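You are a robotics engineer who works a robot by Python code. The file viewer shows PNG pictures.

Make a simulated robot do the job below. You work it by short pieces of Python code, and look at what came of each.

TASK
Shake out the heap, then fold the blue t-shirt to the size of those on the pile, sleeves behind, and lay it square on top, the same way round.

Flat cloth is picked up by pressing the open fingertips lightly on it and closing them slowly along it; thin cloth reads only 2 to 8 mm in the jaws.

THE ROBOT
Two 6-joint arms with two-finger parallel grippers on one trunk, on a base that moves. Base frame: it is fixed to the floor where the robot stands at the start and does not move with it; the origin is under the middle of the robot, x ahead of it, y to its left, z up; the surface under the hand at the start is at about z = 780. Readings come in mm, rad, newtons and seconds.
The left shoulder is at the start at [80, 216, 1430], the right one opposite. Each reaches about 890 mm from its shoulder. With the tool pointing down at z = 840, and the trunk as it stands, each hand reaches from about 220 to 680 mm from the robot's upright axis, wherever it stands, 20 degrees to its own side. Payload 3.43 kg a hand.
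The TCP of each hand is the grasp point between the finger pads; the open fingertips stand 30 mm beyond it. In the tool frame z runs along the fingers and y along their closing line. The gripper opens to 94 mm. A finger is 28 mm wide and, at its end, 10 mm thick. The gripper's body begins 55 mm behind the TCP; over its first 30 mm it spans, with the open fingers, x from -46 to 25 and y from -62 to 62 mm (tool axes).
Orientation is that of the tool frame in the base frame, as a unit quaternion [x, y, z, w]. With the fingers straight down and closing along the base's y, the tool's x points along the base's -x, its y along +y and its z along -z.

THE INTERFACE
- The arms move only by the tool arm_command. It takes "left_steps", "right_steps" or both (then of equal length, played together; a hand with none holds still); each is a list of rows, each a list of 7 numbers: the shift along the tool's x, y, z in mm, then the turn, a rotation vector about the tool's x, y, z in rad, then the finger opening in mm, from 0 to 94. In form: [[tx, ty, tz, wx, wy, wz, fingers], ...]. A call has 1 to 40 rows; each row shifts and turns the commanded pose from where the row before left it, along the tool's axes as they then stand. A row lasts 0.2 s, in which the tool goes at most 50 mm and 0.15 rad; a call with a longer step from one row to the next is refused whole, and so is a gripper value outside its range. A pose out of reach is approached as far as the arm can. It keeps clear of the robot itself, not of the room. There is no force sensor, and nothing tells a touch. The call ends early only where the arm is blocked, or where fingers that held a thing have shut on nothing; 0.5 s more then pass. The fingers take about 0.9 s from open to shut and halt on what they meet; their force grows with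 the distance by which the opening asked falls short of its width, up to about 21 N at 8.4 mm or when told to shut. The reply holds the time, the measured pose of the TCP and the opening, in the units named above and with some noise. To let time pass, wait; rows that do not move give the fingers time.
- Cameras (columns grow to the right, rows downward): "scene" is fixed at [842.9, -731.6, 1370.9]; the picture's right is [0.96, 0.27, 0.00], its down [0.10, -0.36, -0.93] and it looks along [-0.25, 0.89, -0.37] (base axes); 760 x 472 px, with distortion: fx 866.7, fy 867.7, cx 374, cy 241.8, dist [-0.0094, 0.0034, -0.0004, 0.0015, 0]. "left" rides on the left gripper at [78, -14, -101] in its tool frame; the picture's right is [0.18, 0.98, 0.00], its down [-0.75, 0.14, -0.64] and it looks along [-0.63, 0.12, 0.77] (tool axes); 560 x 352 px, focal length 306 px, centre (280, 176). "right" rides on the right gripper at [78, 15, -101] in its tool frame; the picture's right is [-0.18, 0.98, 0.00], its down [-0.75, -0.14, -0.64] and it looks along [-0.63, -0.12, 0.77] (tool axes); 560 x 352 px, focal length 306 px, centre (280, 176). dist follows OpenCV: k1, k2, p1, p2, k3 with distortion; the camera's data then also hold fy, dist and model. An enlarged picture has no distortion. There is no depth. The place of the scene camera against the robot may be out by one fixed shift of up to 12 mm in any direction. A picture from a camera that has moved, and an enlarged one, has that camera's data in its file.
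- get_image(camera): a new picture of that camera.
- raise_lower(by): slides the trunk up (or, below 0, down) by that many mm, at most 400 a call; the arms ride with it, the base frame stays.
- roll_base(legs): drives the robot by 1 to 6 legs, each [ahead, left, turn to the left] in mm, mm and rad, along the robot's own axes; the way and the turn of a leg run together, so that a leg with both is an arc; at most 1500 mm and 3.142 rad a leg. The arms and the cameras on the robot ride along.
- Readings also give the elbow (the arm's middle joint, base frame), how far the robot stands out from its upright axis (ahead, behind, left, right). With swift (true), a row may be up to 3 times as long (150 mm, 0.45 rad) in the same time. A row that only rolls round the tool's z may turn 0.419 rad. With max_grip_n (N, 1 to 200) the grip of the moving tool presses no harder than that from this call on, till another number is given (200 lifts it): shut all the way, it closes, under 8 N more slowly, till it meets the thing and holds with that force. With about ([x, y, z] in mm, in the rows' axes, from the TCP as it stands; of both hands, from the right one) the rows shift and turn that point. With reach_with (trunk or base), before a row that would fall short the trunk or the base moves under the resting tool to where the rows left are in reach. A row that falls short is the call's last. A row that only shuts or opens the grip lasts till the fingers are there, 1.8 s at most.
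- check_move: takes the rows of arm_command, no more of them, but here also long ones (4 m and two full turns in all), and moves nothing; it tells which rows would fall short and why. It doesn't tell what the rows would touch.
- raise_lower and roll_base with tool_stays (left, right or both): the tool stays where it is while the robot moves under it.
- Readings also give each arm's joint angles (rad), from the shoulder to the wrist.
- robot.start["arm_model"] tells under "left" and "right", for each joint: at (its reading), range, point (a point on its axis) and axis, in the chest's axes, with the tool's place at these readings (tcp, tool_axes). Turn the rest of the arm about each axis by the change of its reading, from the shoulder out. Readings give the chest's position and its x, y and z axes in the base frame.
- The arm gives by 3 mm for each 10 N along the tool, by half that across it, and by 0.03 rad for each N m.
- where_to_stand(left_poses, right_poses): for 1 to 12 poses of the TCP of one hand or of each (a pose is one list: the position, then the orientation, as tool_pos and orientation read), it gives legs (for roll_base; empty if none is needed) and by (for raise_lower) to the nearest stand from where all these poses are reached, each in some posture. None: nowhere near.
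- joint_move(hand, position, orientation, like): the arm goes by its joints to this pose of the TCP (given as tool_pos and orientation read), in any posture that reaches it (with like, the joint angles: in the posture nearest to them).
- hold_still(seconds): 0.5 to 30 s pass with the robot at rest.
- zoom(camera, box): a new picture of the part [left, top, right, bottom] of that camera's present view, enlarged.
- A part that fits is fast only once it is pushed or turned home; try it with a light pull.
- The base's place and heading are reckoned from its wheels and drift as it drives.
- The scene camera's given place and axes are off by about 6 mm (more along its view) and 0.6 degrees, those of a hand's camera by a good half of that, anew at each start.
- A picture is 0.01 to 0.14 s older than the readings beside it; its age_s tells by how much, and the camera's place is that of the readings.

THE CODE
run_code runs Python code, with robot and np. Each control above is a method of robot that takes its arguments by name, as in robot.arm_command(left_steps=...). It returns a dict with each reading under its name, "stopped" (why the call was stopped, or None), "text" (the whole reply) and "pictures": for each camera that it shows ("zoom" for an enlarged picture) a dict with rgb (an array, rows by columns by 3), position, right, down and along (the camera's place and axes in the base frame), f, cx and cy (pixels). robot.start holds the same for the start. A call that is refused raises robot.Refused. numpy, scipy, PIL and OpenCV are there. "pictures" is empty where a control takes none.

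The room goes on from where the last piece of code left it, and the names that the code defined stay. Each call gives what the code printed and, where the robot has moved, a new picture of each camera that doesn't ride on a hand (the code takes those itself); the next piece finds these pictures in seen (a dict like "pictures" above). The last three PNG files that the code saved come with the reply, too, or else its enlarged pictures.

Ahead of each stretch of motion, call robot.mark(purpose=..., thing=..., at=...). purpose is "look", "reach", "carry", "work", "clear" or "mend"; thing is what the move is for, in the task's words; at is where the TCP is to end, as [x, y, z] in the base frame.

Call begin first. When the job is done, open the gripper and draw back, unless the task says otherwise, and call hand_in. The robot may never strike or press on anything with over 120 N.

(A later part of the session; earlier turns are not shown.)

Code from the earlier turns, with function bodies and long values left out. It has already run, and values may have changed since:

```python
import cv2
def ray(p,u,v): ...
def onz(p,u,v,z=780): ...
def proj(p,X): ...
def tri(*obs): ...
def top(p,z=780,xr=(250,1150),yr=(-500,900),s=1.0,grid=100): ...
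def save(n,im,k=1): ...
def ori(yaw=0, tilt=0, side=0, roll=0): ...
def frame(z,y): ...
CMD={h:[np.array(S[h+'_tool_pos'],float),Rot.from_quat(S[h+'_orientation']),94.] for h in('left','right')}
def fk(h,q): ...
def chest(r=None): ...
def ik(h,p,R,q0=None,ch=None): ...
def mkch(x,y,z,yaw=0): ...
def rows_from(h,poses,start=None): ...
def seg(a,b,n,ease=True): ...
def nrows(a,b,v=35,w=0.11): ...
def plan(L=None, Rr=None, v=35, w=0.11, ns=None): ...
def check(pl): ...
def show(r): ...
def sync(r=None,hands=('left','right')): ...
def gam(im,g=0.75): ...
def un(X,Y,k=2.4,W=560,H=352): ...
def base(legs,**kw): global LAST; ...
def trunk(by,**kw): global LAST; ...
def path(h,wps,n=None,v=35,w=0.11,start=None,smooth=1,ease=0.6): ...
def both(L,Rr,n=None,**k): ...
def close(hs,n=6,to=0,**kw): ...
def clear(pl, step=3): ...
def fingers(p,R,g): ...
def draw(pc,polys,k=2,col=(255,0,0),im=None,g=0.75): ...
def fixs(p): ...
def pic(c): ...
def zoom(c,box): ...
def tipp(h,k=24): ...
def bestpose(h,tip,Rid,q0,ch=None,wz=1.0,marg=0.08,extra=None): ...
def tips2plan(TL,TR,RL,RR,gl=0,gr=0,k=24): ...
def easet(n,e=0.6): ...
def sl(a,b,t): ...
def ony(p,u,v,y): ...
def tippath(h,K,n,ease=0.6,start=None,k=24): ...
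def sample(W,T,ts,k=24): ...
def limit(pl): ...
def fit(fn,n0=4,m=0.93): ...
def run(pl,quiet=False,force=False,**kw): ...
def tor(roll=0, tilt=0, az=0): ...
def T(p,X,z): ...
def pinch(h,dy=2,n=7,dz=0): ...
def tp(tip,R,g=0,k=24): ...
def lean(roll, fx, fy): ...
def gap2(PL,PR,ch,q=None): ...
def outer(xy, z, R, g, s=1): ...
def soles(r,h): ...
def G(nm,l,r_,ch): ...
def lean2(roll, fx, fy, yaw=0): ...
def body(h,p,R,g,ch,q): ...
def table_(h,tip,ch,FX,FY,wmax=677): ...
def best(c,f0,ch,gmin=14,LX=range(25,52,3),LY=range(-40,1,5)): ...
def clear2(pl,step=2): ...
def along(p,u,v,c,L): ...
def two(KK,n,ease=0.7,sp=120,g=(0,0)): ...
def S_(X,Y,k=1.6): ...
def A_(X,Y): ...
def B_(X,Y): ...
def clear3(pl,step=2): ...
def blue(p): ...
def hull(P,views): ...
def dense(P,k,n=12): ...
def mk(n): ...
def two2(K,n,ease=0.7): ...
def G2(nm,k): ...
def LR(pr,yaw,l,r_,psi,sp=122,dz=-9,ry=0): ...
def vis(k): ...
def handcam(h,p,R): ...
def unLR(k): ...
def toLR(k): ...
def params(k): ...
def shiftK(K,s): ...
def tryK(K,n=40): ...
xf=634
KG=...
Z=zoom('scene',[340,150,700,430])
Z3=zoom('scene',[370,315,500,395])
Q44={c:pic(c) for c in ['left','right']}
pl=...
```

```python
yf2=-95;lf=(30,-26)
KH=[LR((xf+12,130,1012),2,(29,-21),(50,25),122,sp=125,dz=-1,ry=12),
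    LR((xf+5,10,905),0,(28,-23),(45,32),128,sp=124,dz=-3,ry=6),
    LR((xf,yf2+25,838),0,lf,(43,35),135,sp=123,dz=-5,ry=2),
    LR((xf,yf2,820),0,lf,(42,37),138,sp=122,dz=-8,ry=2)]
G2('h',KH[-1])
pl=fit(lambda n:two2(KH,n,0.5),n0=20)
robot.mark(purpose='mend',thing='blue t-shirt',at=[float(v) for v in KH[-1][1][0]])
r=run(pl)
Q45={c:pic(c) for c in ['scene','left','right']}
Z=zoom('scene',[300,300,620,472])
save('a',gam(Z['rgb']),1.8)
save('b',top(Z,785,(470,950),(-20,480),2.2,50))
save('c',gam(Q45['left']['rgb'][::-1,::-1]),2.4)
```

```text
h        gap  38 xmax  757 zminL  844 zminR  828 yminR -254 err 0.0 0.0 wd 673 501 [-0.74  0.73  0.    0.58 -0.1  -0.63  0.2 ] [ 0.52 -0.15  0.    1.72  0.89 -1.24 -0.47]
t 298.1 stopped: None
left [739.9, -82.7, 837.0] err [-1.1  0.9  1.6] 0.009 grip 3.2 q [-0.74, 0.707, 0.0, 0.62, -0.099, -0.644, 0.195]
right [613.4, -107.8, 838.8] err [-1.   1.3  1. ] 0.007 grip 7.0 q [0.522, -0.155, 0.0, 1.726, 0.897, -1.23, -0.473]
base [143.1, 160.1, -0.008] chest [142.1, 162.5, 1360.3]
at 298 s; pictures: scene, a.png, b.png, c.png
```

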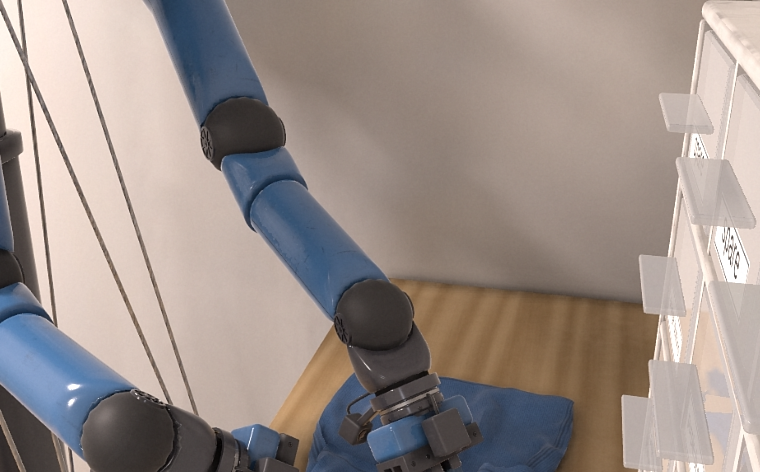

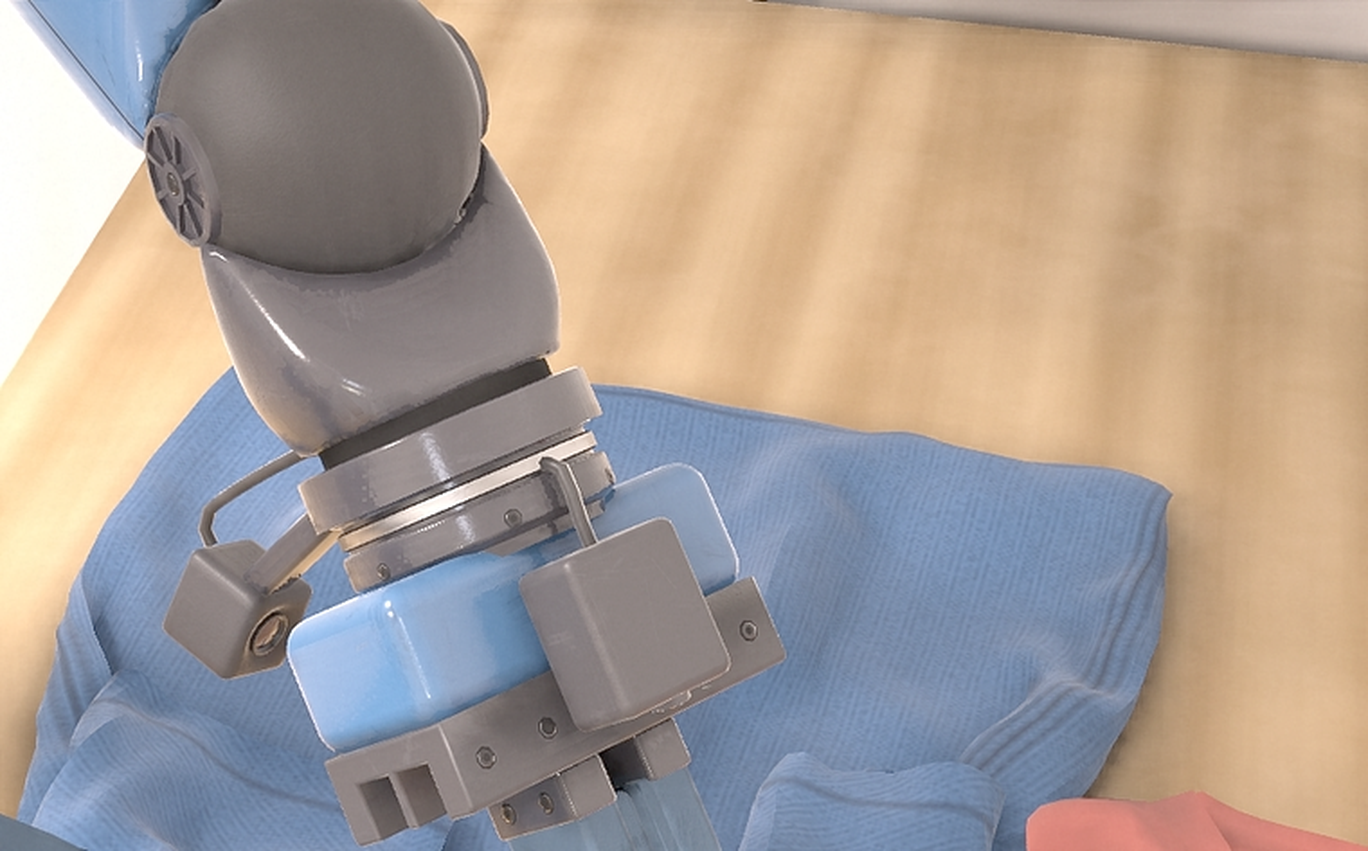

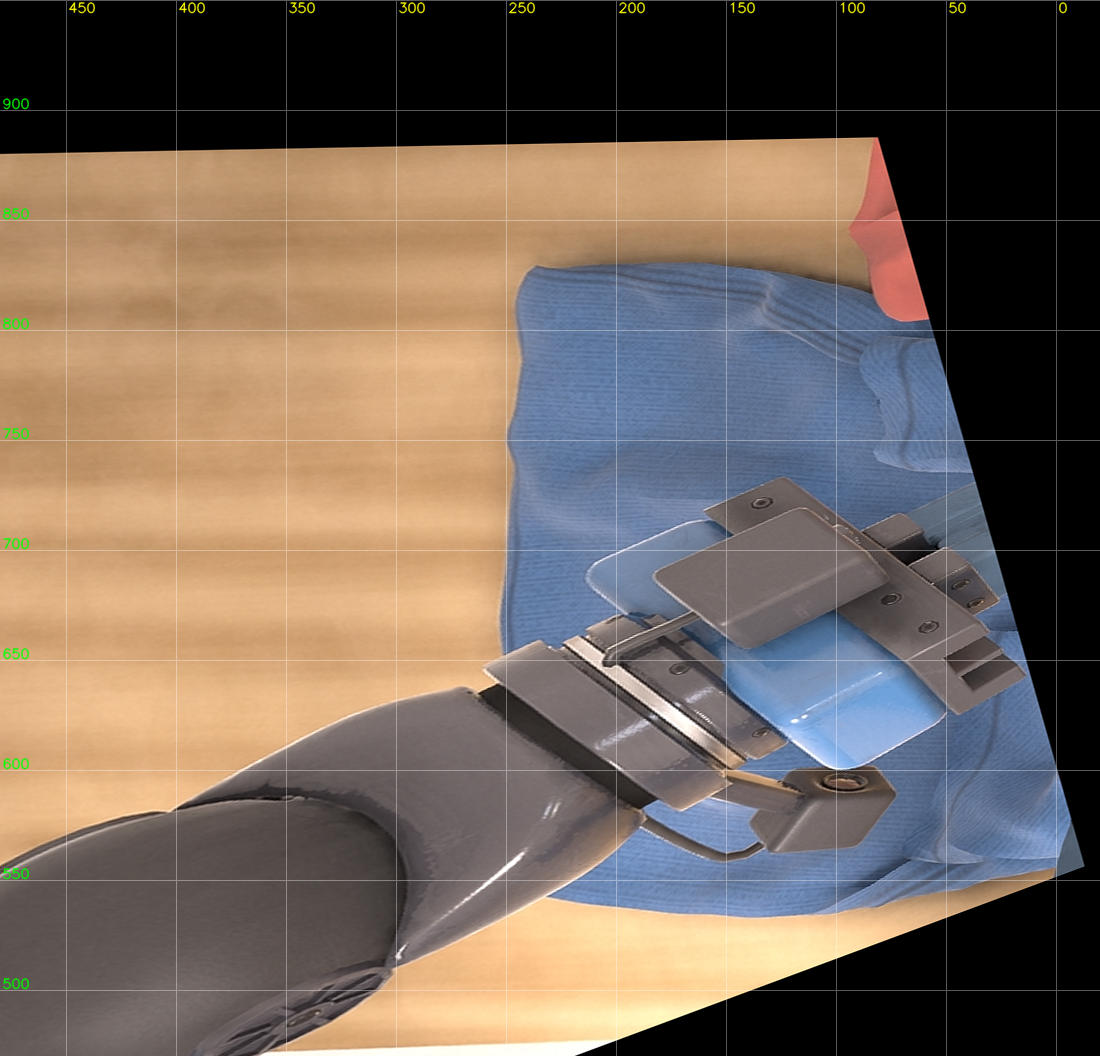

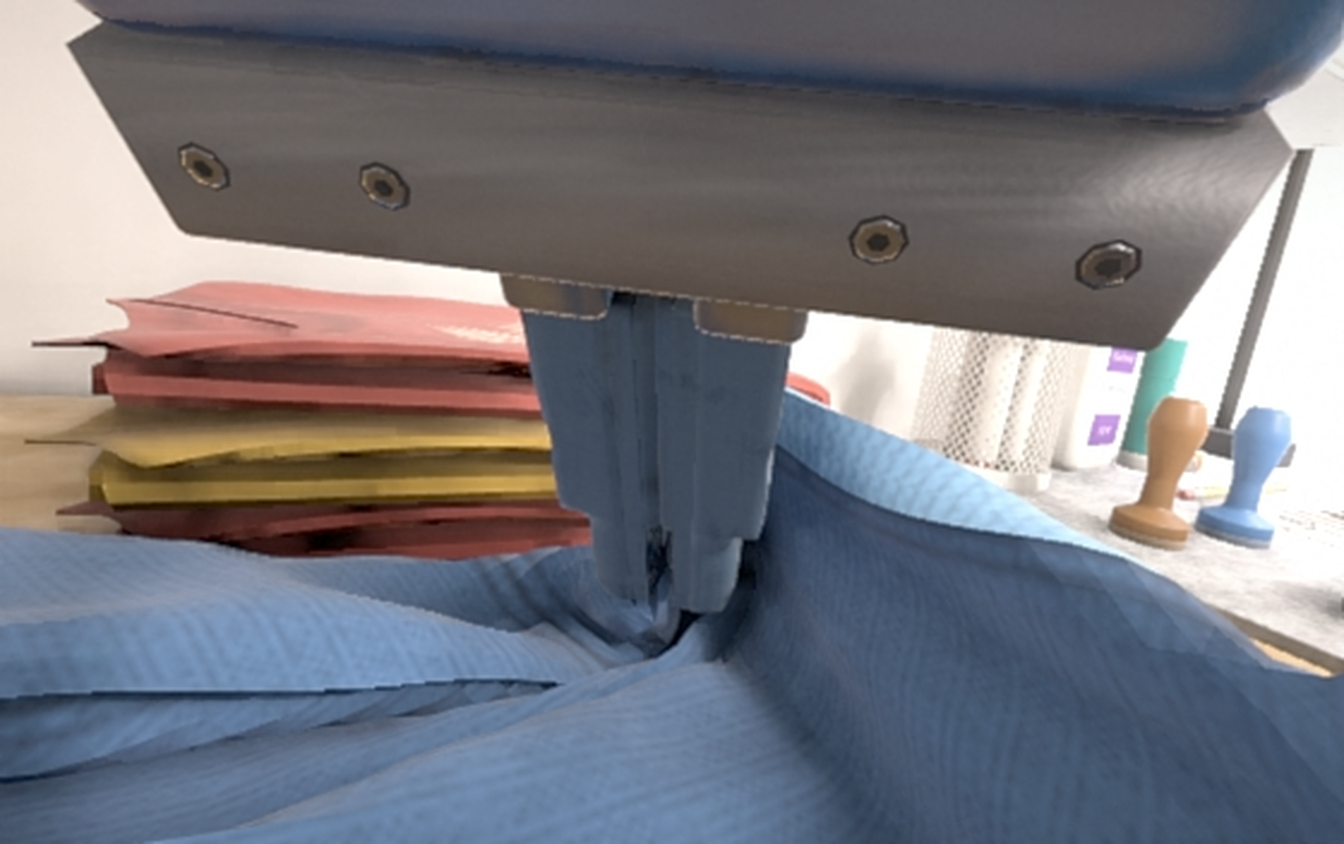

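```python
save('a',gam(Q45['right']['rgb'][::-1,::-1]),2.4)
Z4=zoom('scene',[440,365,590,460])
save('b',gam(Z4['rgb'],0.9),1.6)
for h in ('left','right'):
    p,R,g=CMD[h];print(h,tipp(h,30).round(),R.as_matrix().round(2).T)
im=Q45['scene']['rgb'].copy()
p,R,g=CMD['left']
for X in [p+R.apply([0,0,-55]),p+R.apply([78,-14,-101])]:
    u,v=proj(Q45['scene'],X);cv2.circle(im,(int(u),int(v)),2,(255,0,0),-1);print(u,v)
save('c',im[340:472,300:520],5)
```

```text
left [756. -95. 812.] [[-0.64  0.44 -0.63]
 [ 0.58  0.81 -0.03]
 [ 0.5  -0.38 -0.78]]
right [634. -95. 820.] [[-0.76  0.38 -0.53]
 [-0.03  0.8   0.6 ]
 [ 0.65  0.47 -0.59]]
435.26911802609993 465.17475042629803
364.38118736835094 438.7896511119649
at 298 s; pictures: a.png, b.png, c.png
```

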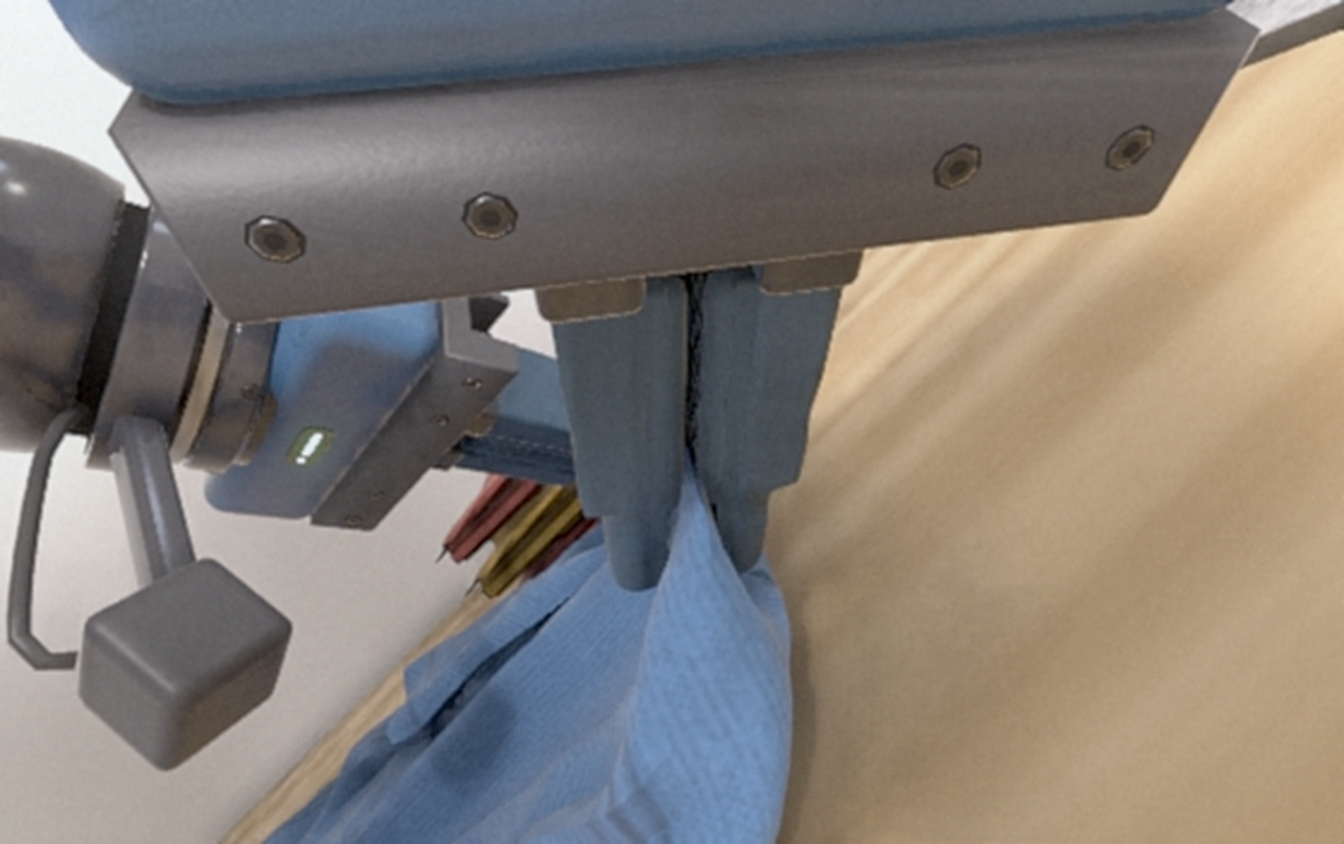

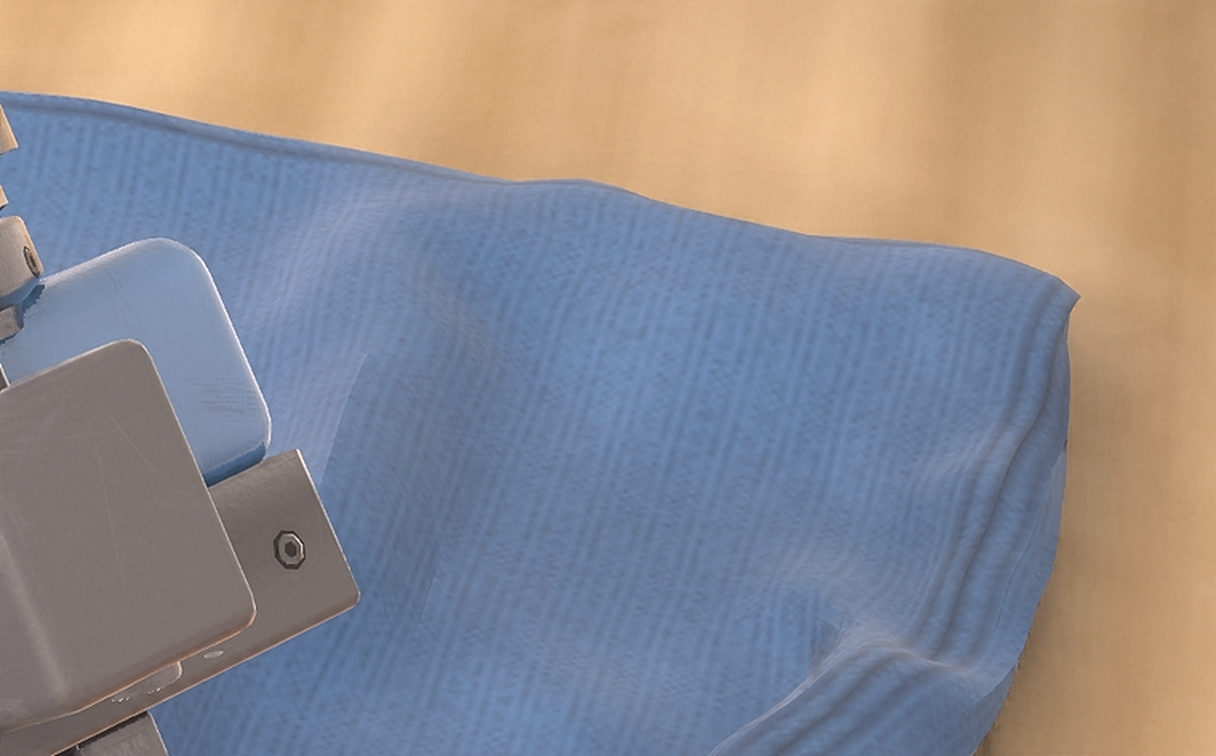

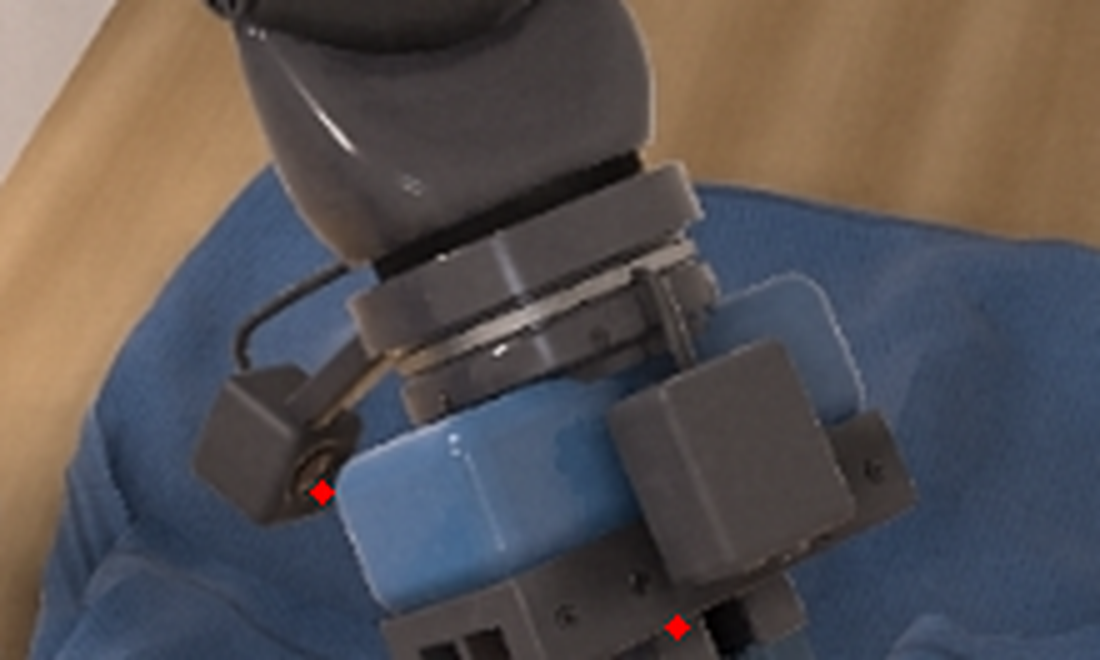

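```python
pR,RR,_=CMD['right'];pL,RL,_=CMD['left']
zR=RR.apply([0,0,1]);zL=RL.apply([0,0,1])
a=path('right',[(pR+[0,-10,-7],RR,6),(pR+[0,-14,-5],RR,28)],n=5,ease=0)
b=path('left',[(pL+[0,-3,-5],RL,6),(pL+[0,-3,-5],RL,26)],n=5,ease=0)
a2=path('right',[(pR+[0,-18,0]-55*zR,RR,30),(np.array([575,-90,960.]),lean(0,20,15),34),(np.array([570,40,1000.]),lean(0,0,0),34)],n=14,start=a[-1],ease=0.5)
b2=path('left',[(pL-45*zL+[0,0,10],RL,28),(np.array([755,70,920.]),lean(-60,18,-15),34),(np.array([800,270,930.]),lean(-90,0,-5),34)],n=14,start=b[-1],ease=0.5)
pl={'left':b+b2,'right':a+a2}
print(limit(pl));clear2(pl,2);check(pl)
```

```text
0.8141573113993135
gaps [ 38.  37.  34.  54.  90. 129. 172. 202. 185. 167. 167.] xmax 864 ymin -285 err 0.0 72.8 wdL 678
19 rows; right hand would fall short: row 15, 16, 17, 18, 19 (row 15: joint 5 at its end (1 is at the shoulder); short by 7.0 mm and 0.017 rad; no clear posture reaches the last pose from here; it does with the base 100.0 mm ahead and 0.0 to the left and the trunk moved by 150.0; with reach_with the robot looks for a place from which the rows are in reach)
at 298 s; pictures: scene
```

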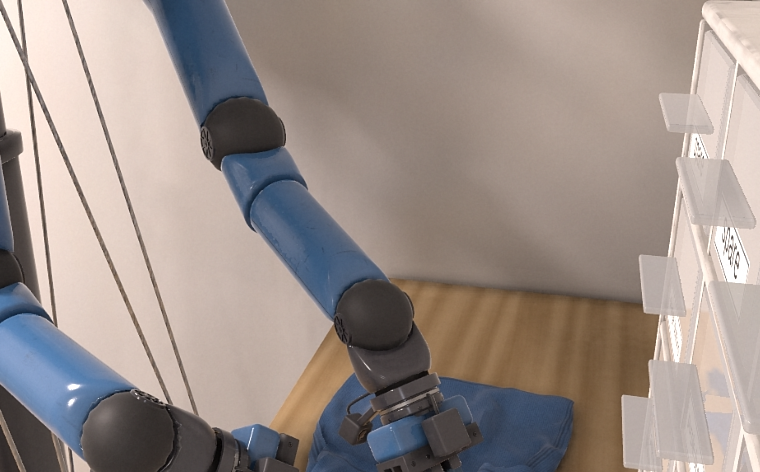

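```python
a2=path('right',[(pR+[0,-18,0]-55*zR,RR,30),(np.array([565,-80,935.]),lean(0,24,15),34),(np.array([560,45,955.]),lean(0,12,0),34)],n=14,start=a[-1],ease=0.5)
b2=path('left',[(pL-45*zL+[0,0,10],RL,28),(np.array([755,70,905.]),lean(-60,18,-15),34),(np.array([790,260,925.]),lean(-90,4,-10),34)],n=14,start=b[-1],ease=0.5)
pl={'left':b+b2,'right':a+a2}
print(limit(pl));clear2(pl,2)
robot.mark(purpose='clear',thing='blue t-shirt',at=[560,45,955])
r=run(pl)
Q46={c:pic(c) for c in ['scene','left','right']}
save('a',gam(Q46['right']['rgb'][::-1,::-1]),2.4)
save('b',gam(Q46['left']['rgb'][::-1,::-1]),2.4)
save('c',gam(top(Q46['right'],788,(480,900),(-220,340),2.2,50)))
```

```text
0.7930768012054168
gaps [ 38.  37.  34.  53.  90. 127. 167. 198. 187. 171. 171.] xmax 849 ymin -284 err 0.0 0.0 wdL 678
t 302.6 stopped: None
left [789.3, 262.0, 924.9] err [-0.7  2.  -0.1] 0.011 grip 35.3 q [-0.136, 0.616, 0.0, 1.197, 0.175, -1.712, -1.396]
right [558.6, 47.1, 955.6] err [-1.4  2.1  0.6] 0.007 grip 34.0 q [-0.333, -0.012, 0.0, 2.217, -0.073, -2.0, 0.293]
base [143.1, 160.2, -0.008] chest [142.4, 163.0, 1360.3]
at 303 s; pictures: scene, a.png, b.png, c.png
```

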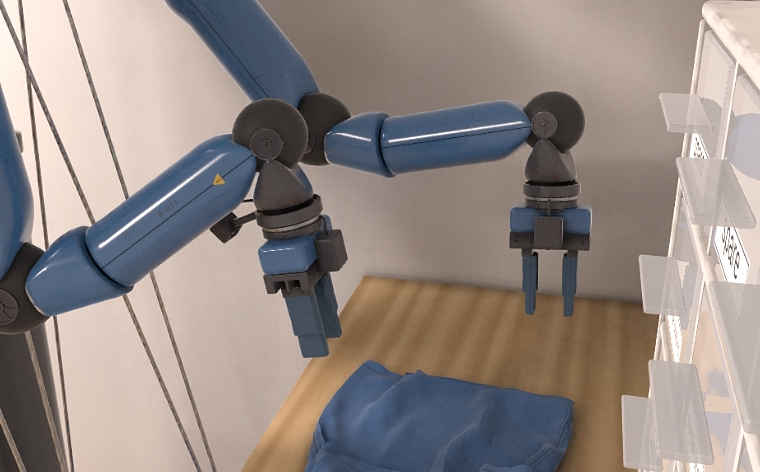

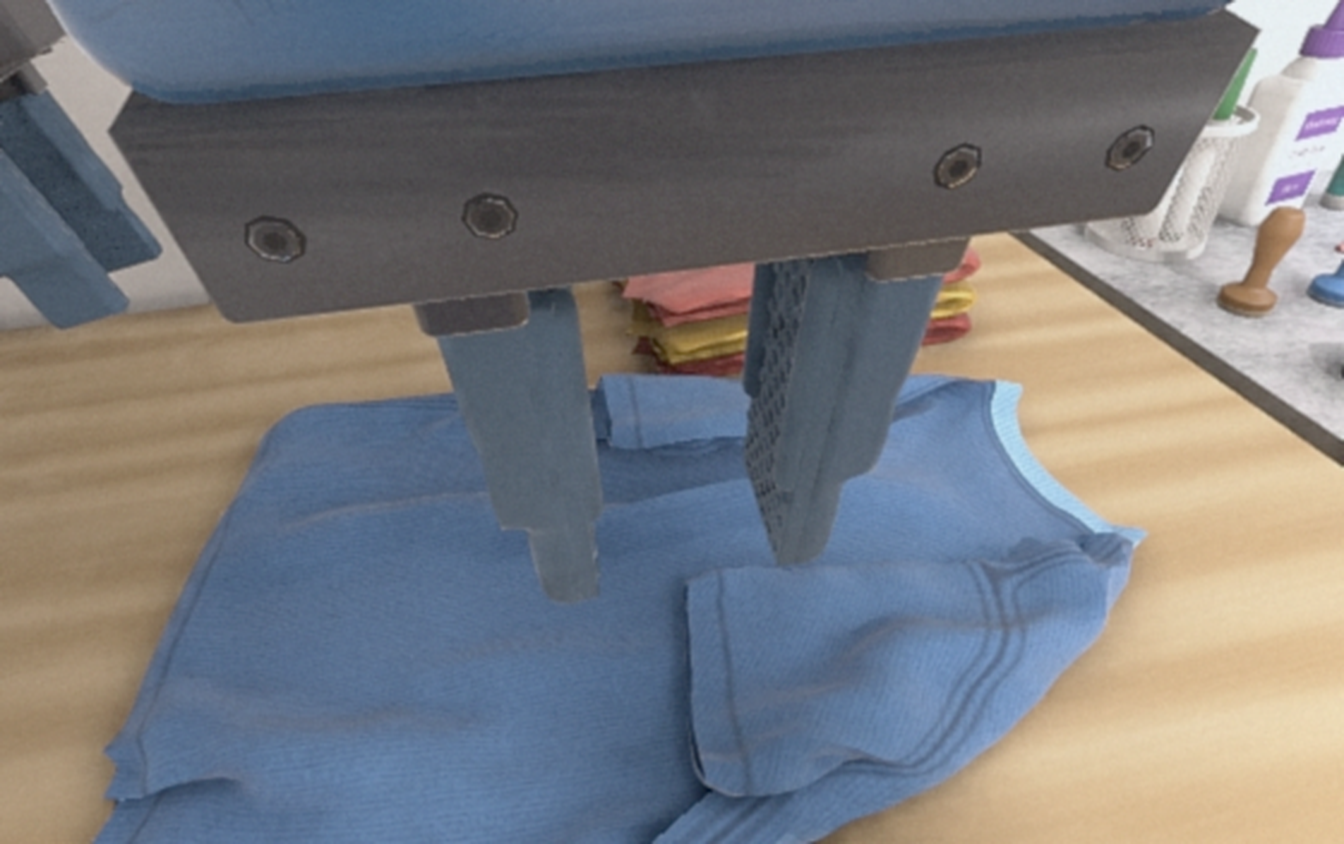

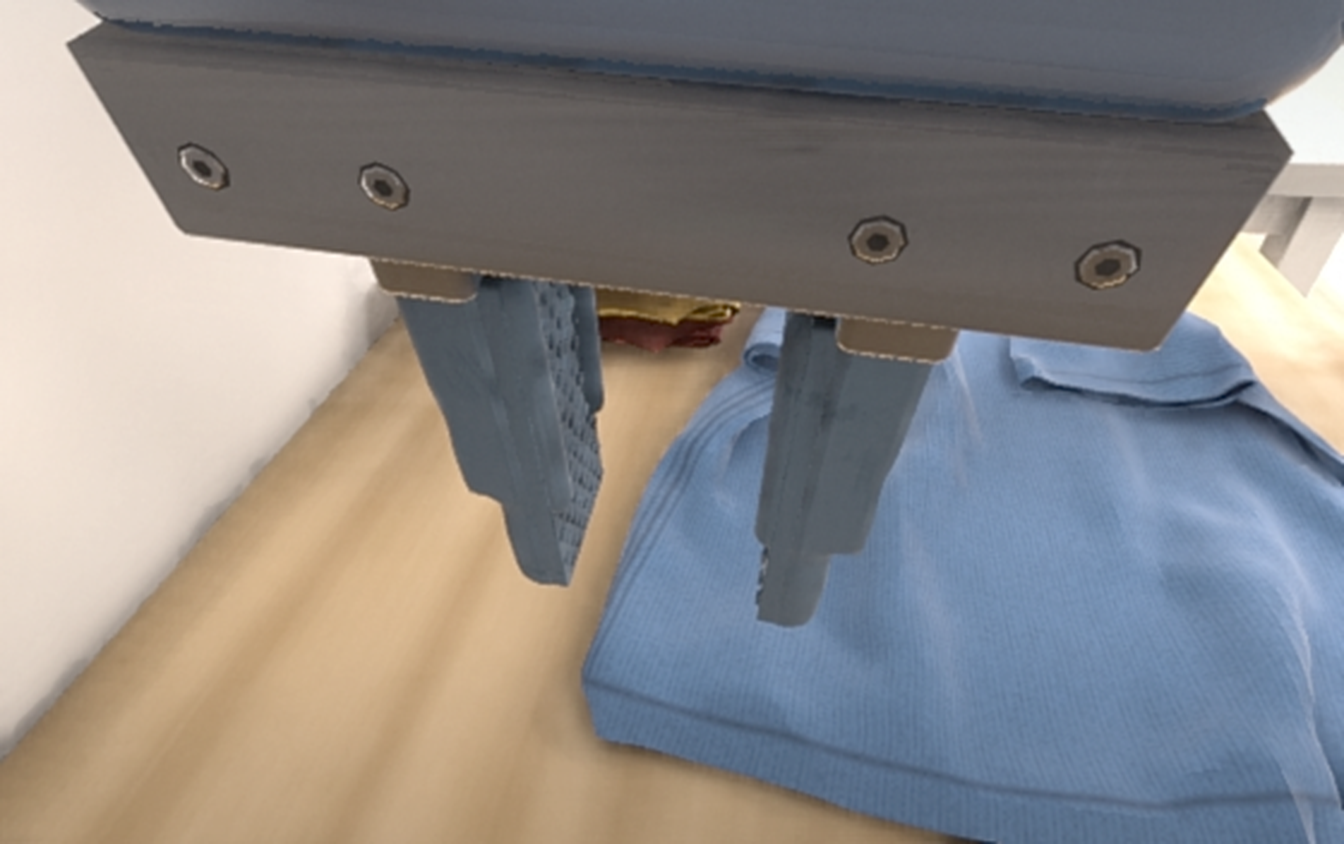

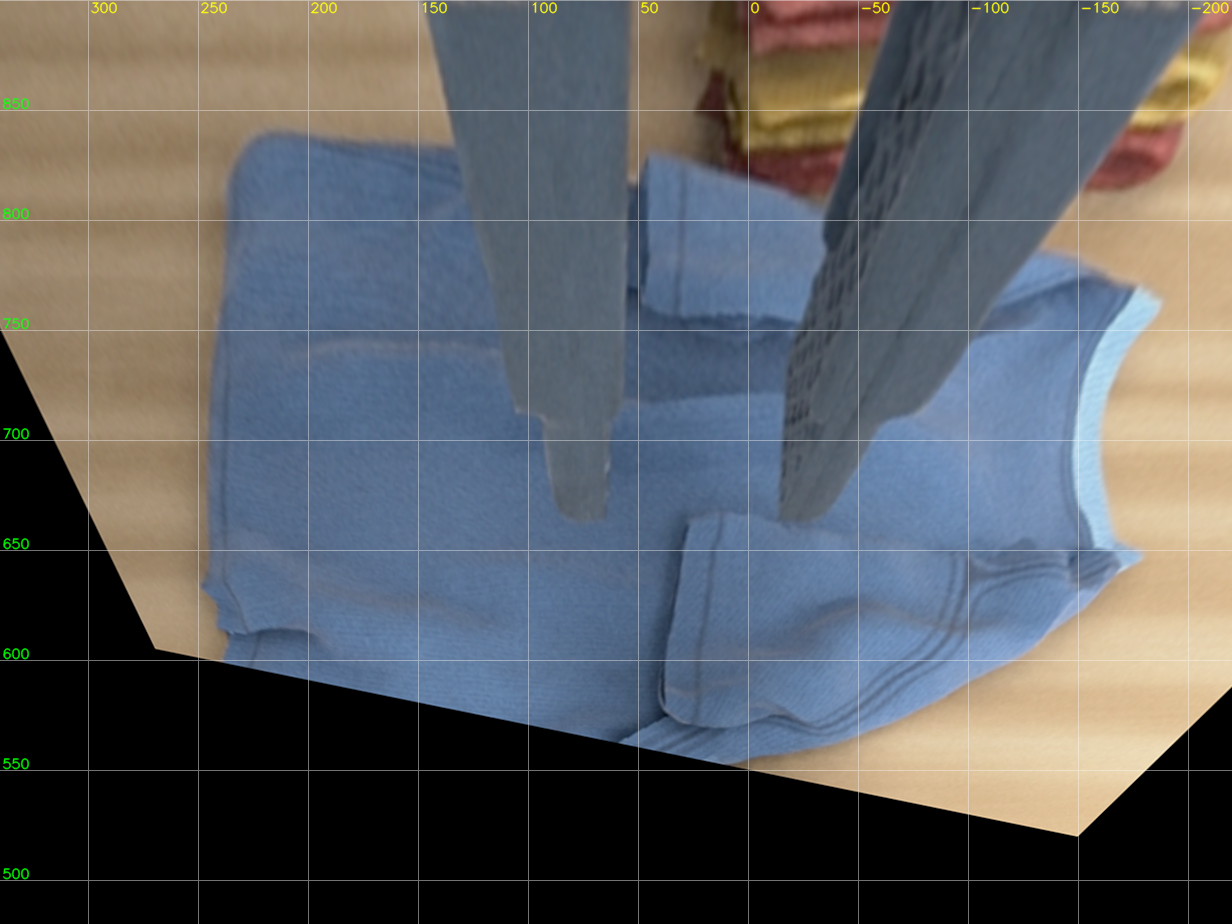

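```python
Z=zoom('scene',[290,340,600,472])
save('a',gam(top(Z,786,(480,900),(-20,340),2.6,50)))
save('b',gam(top(Q46['left'],786,(480,900),(-20,340),2.6,50)))
Zr=zoom('right',[50,0,330,210])
save('c',gam(Zr['rgb'][::-1,::-1]),1.8)
```

```text
at 303 s; pictures: a.png, b.png, c.png
```

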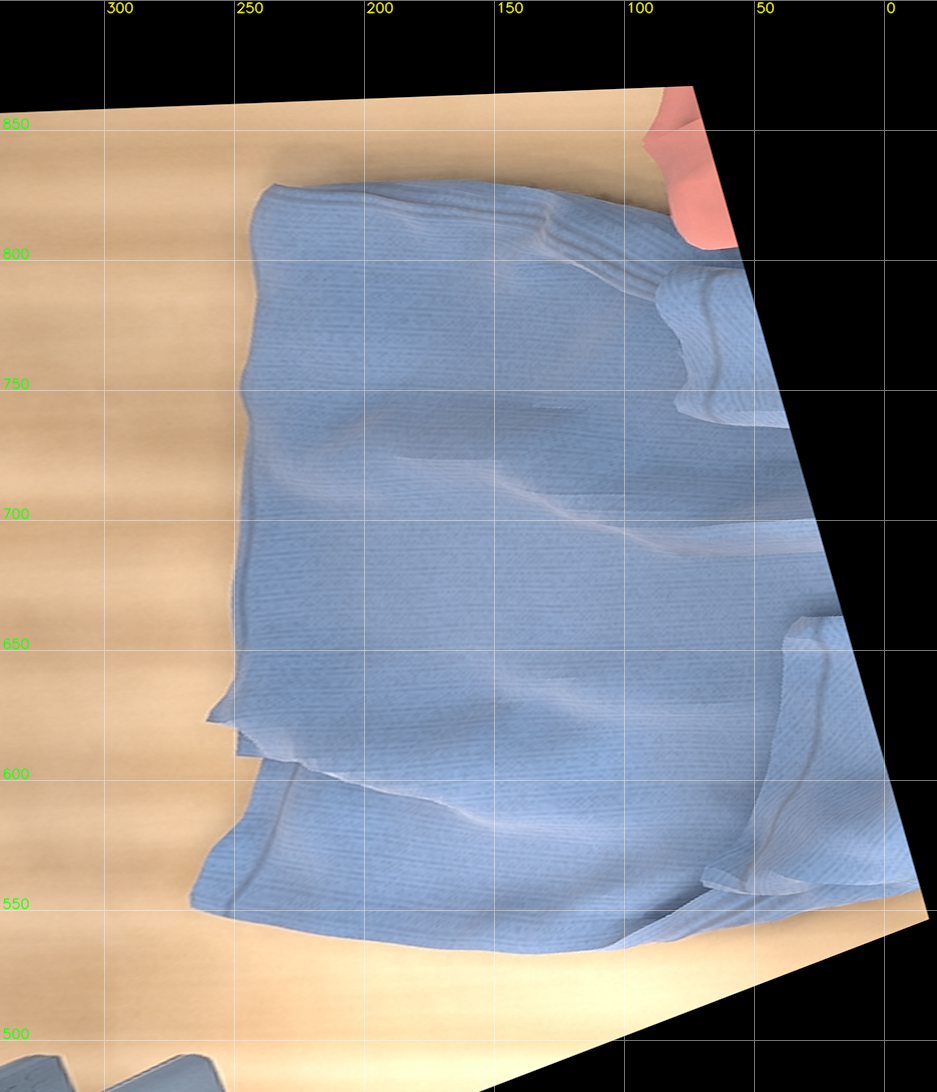

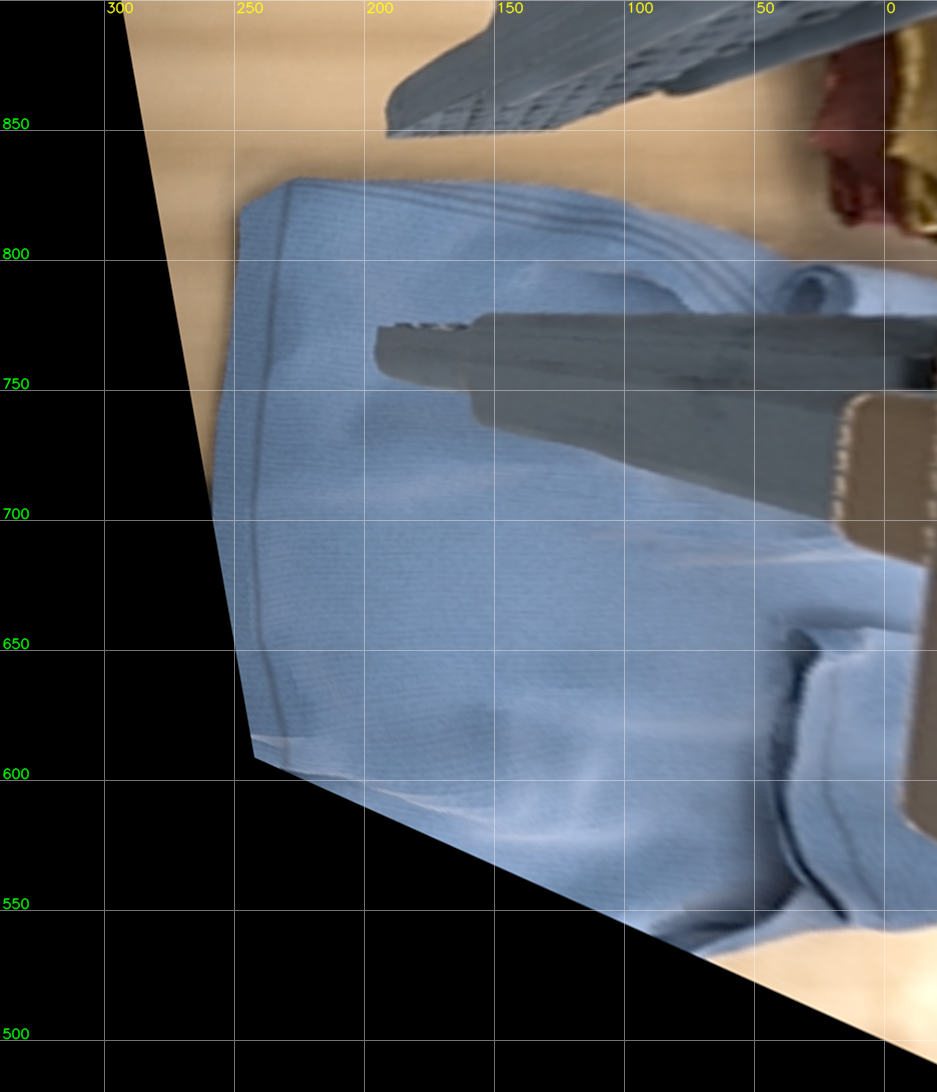

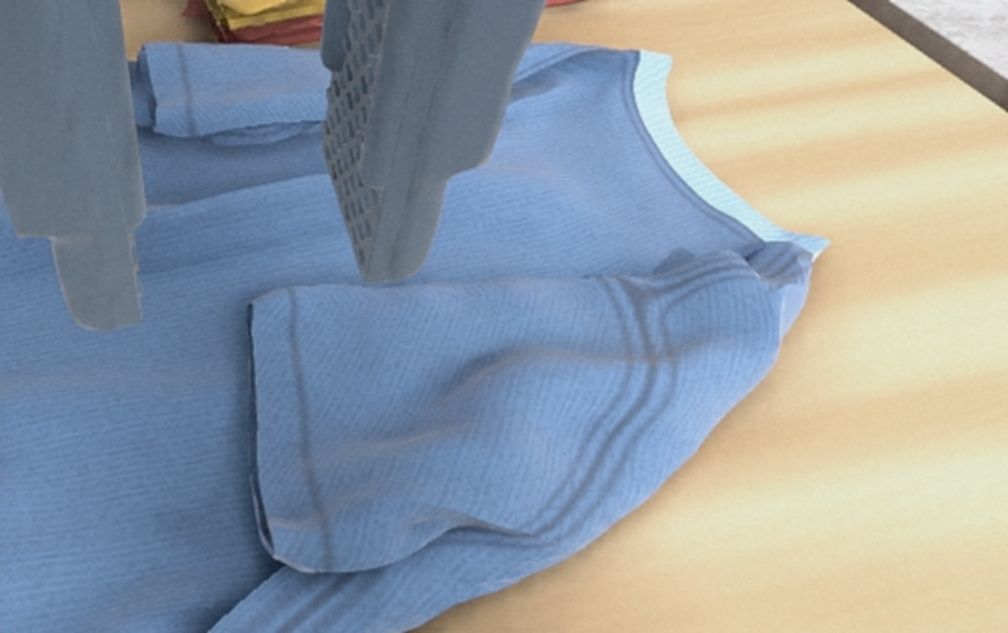

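```python
Zs=zoom('scene',[300,420,420,472]);save('a',gam(Zs['rgb']),1.6)
Zl=zoom('left',[0,150,170,250]);save('b',gam(Zl['rgb'][::-1,::-1]),2.4)
print(Zs['rgb'].shape,Zl['rgb'].shape,Zr['rgb'].shape)
```

```text
(473, 760, 3) (352, 560, 3) (352, 560, 3)
at 303 s; pictures: a.png, b.png
```

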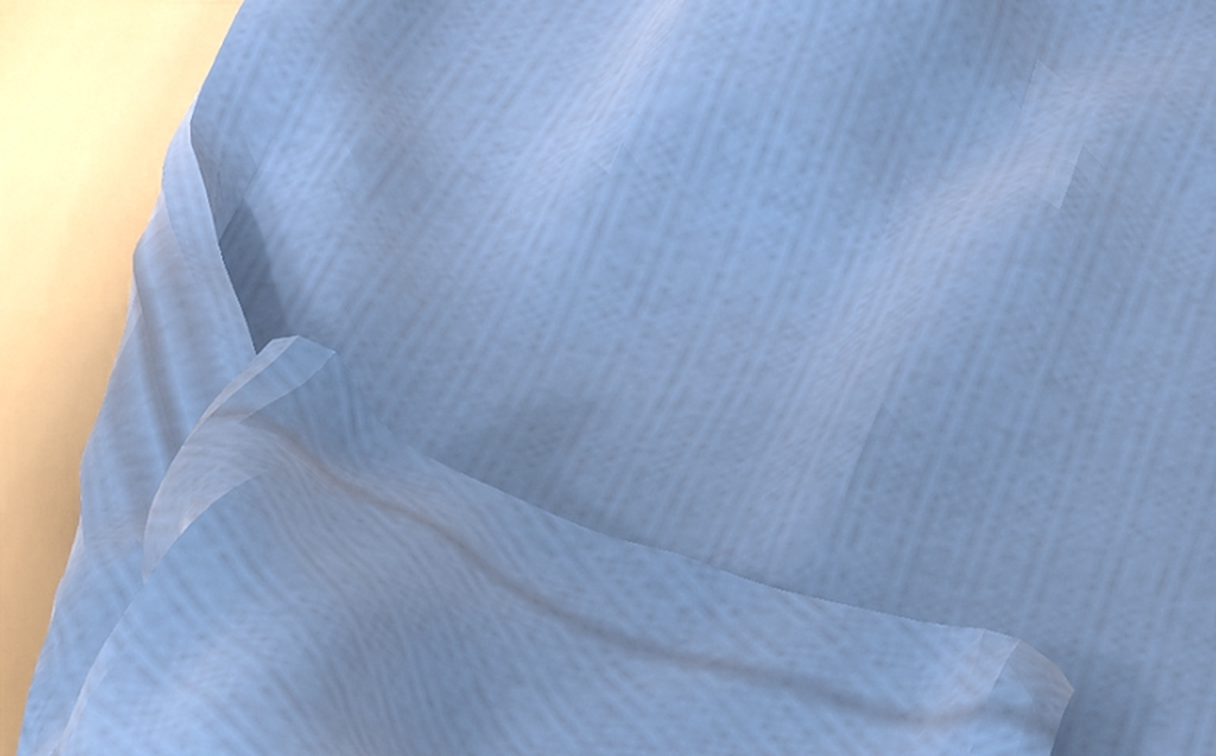

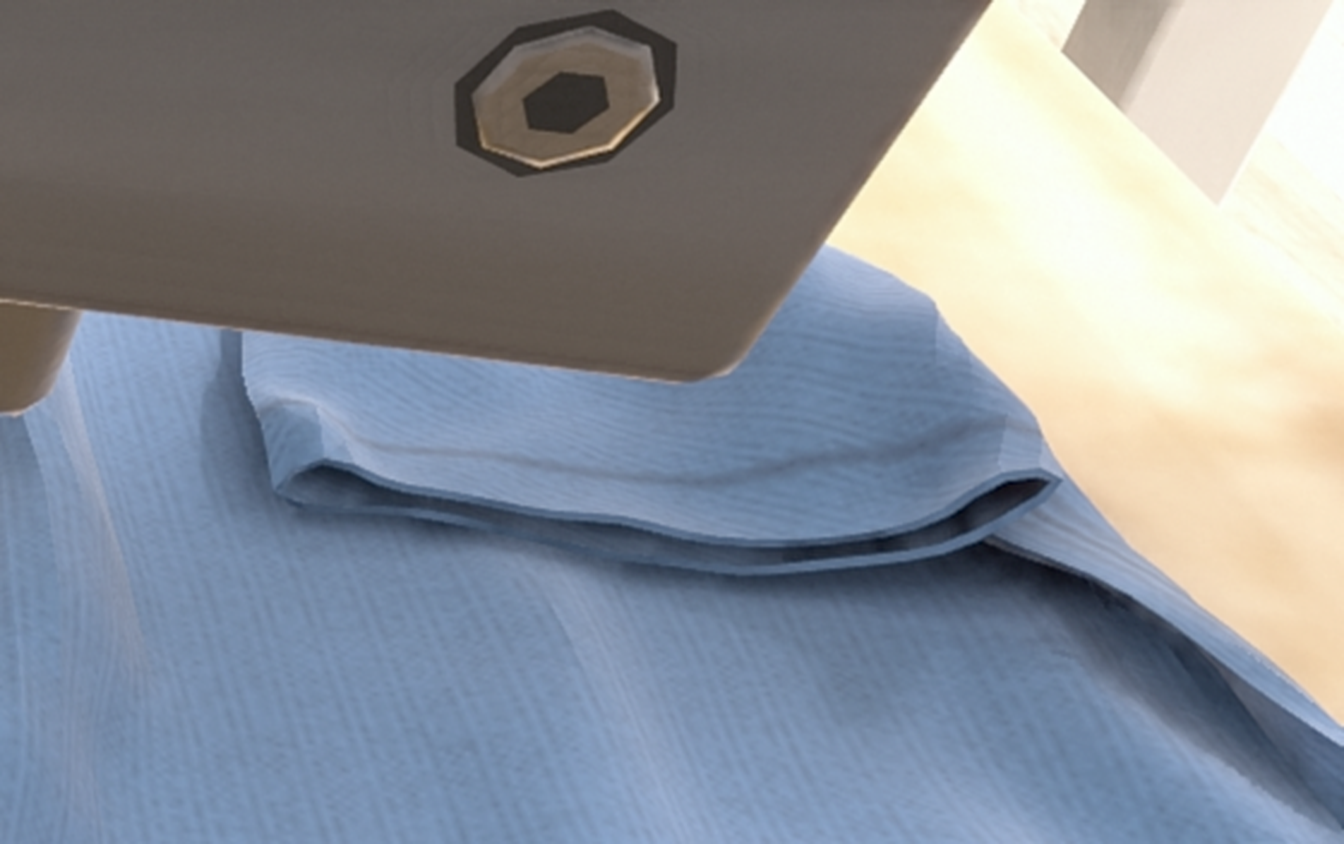

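```python
S=lambda X,Y:(Zs,X/1.6,Y/1.6);L_=lambda X,Y:(Zl,*un(X,Y));R_=lambda X,Y:(Zr,*un(X,Y,1.8))
print('underarm corner top',tri(S(297,336),L_(1045,470),R_(275,557)))
print('top corner peak',tri(S(1015,640),L_(325,462),R_(253,303)))
print('top corner end',tri(S(1073,691),L_(274,492)))
# mid of the cuff's top edge: epipolar scan
for X,Y in [(430,458),(580,525),(760,583),(900,615)]:
    best=min(((sum(tri(S(X,Y),L_(x,np.interp(x,[325,400,520,620,700,800,900,980,1045],[462,487,510,519,537,541,527,483,470])))[1]),x) for x in range(330,1045,4)))
    x=best[1];print(X,x,tri(S(X,Y),L_(x,np.interp(x,[325,400,520,620,700,800,900,980,1045],[462,487,510,519,537,541,527,483,470]))))
for z in (786,790,794,798):
    print(z,[onz(Zs,X/1.6,Y/1.6,z)[:2].round() for X,Y in [(580,525),(760,583)]],[onz(Zl,*un(X,Y),z)[:2].round() for X,Y in [(800,541),(620,519)]],[onz(Zr,*un(X,Y,1.8),z)[:2].round() for X,Y in [(257,460),(254,380)]])
```

```text
underarm corner top (array([568.96505499,  42.20791961, 806.74887568]), [2.7901534892158035, 3.1951648492673983, 2.27561280876067])
top corner peak (array([656.16122433,  29.62394211, 793.08518721]), [1.0353399448184908, 4.189182175041796, 3.6985048015498543])
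top corner end (array([661.0160089 ,  33.08309241, 785.45011709]), [1.9142415011991325, 1.9142415011990859])
430 838 (array([586.75238945,  43.19304055, 792.93972204]), [0.0490554816849886, 0.049055481684842354])
580 686 (array([604.82107421,  40.64986168, 789.4376995 ]), [0.1011507001502779, 0.10115070015014083])
760 514 (array([626.74198368,  36.65078427, 788.844368  ]), [0.10847135587023862, 0.1084713558697988])
900 394 (array([643.20016147,  34.15424445, 789.76999103]), [0.08446149430565988, 0.0844614943056267])
786 [array([604.,  45.]), array([626.,  40.])] [array([587.,  35.]), array([611.,  33.])] [array([608.,  37.]), array([635.,  32.])]
790 [array([605.,  40.]), array([627.,  35.])] [array([590.,  41.]), array([613.,  39.])] [array([606.,  37.]), array([632.,  33.])]
794 [array([607.,  35.]), array([629.,  30.])] [array([593.,  47.]), array([616.,  45.])] [array([603.,  38.]), array([630.,  33.])]
798 [array([608.,  29.]), array([630.,  25.])] [array([596.,  53.]), array([619.,  51.])] [array([601.,  38.]), array([627.,  34.])]
at 303 s; pictures: none, as the robot has not moved
```

```python
RRc=lean(0,0,4);RLc=lean(-90,2.5,0)
print(RLc.as_matrix().round(3).T,RRc.as_matrix().round(3).T)
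gR=outer((606,48),785.5,RRc,34,1);gL=outer((540,232),778.5,RLc,34,-1)
print(gR[0],gL[0])
hv=np.array([0,0,42.])
pl={'left':path('left',[(np.array([640,245,900.]),None,34),(gL[0]+hv,RLc,34)],n=9),'right':path('right',[(gR[0]+hv,RRc,34)],n=9)}
clear2(pl,2)
robot.mark(purpose='reach',thing='blue t-shirt',at=[float(v) for v in gR[0]])
r=run(pl)
Q47={c:pic(c) for c in ['scene','left','right']}
save('a',gam(Q47['right']['rgb'][::-1,::-1]),2.4)
save('b',gam(Q47['left']['rgb'][::-1,::-1]),2.4)
Z=zoom('scene',[280,320,480,472]);save('c',gam(Z['rgb']),1.6)
```

```text
[[-0.     1.    -0.   ]
 [ 0.999  0.     0.044]
 [ 0.044  0.    -0.999]] [[-1.     0.    -0.   ]
 [-0.     0.998  0.07 ]
 [ 0.     0.07  -0.998]]
[606.          28.94871693 813.89227909] [555.67523815 232.         809.43107317]
gaps [169. 160. 121. 103. 101. 101.] xmax 834 ymin -101 err 0.0 0.0 wdL 593
t 305.6 stopped: None
left [554.8, 233.4, 850.3] err [-0.9  1.4 -1.1] 0.005 grip 35.3 q [-0.414, 0.003, 0.0, 1.862, -0.014, -1.824, -1.154]
right [604.5, 30.8, 856.5] err [-1.5  1.9  0.6] 0.009 grip 34.0 q [-0.188, 0.103, 0.0, 1.765, 0.066, -1.848, 0.202]
base [143.1, 160.2, -0.008] chest [142.2, 162.6, 1360.3]
at 306 s; pictures: scene, a.png, b.png, c.png
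```

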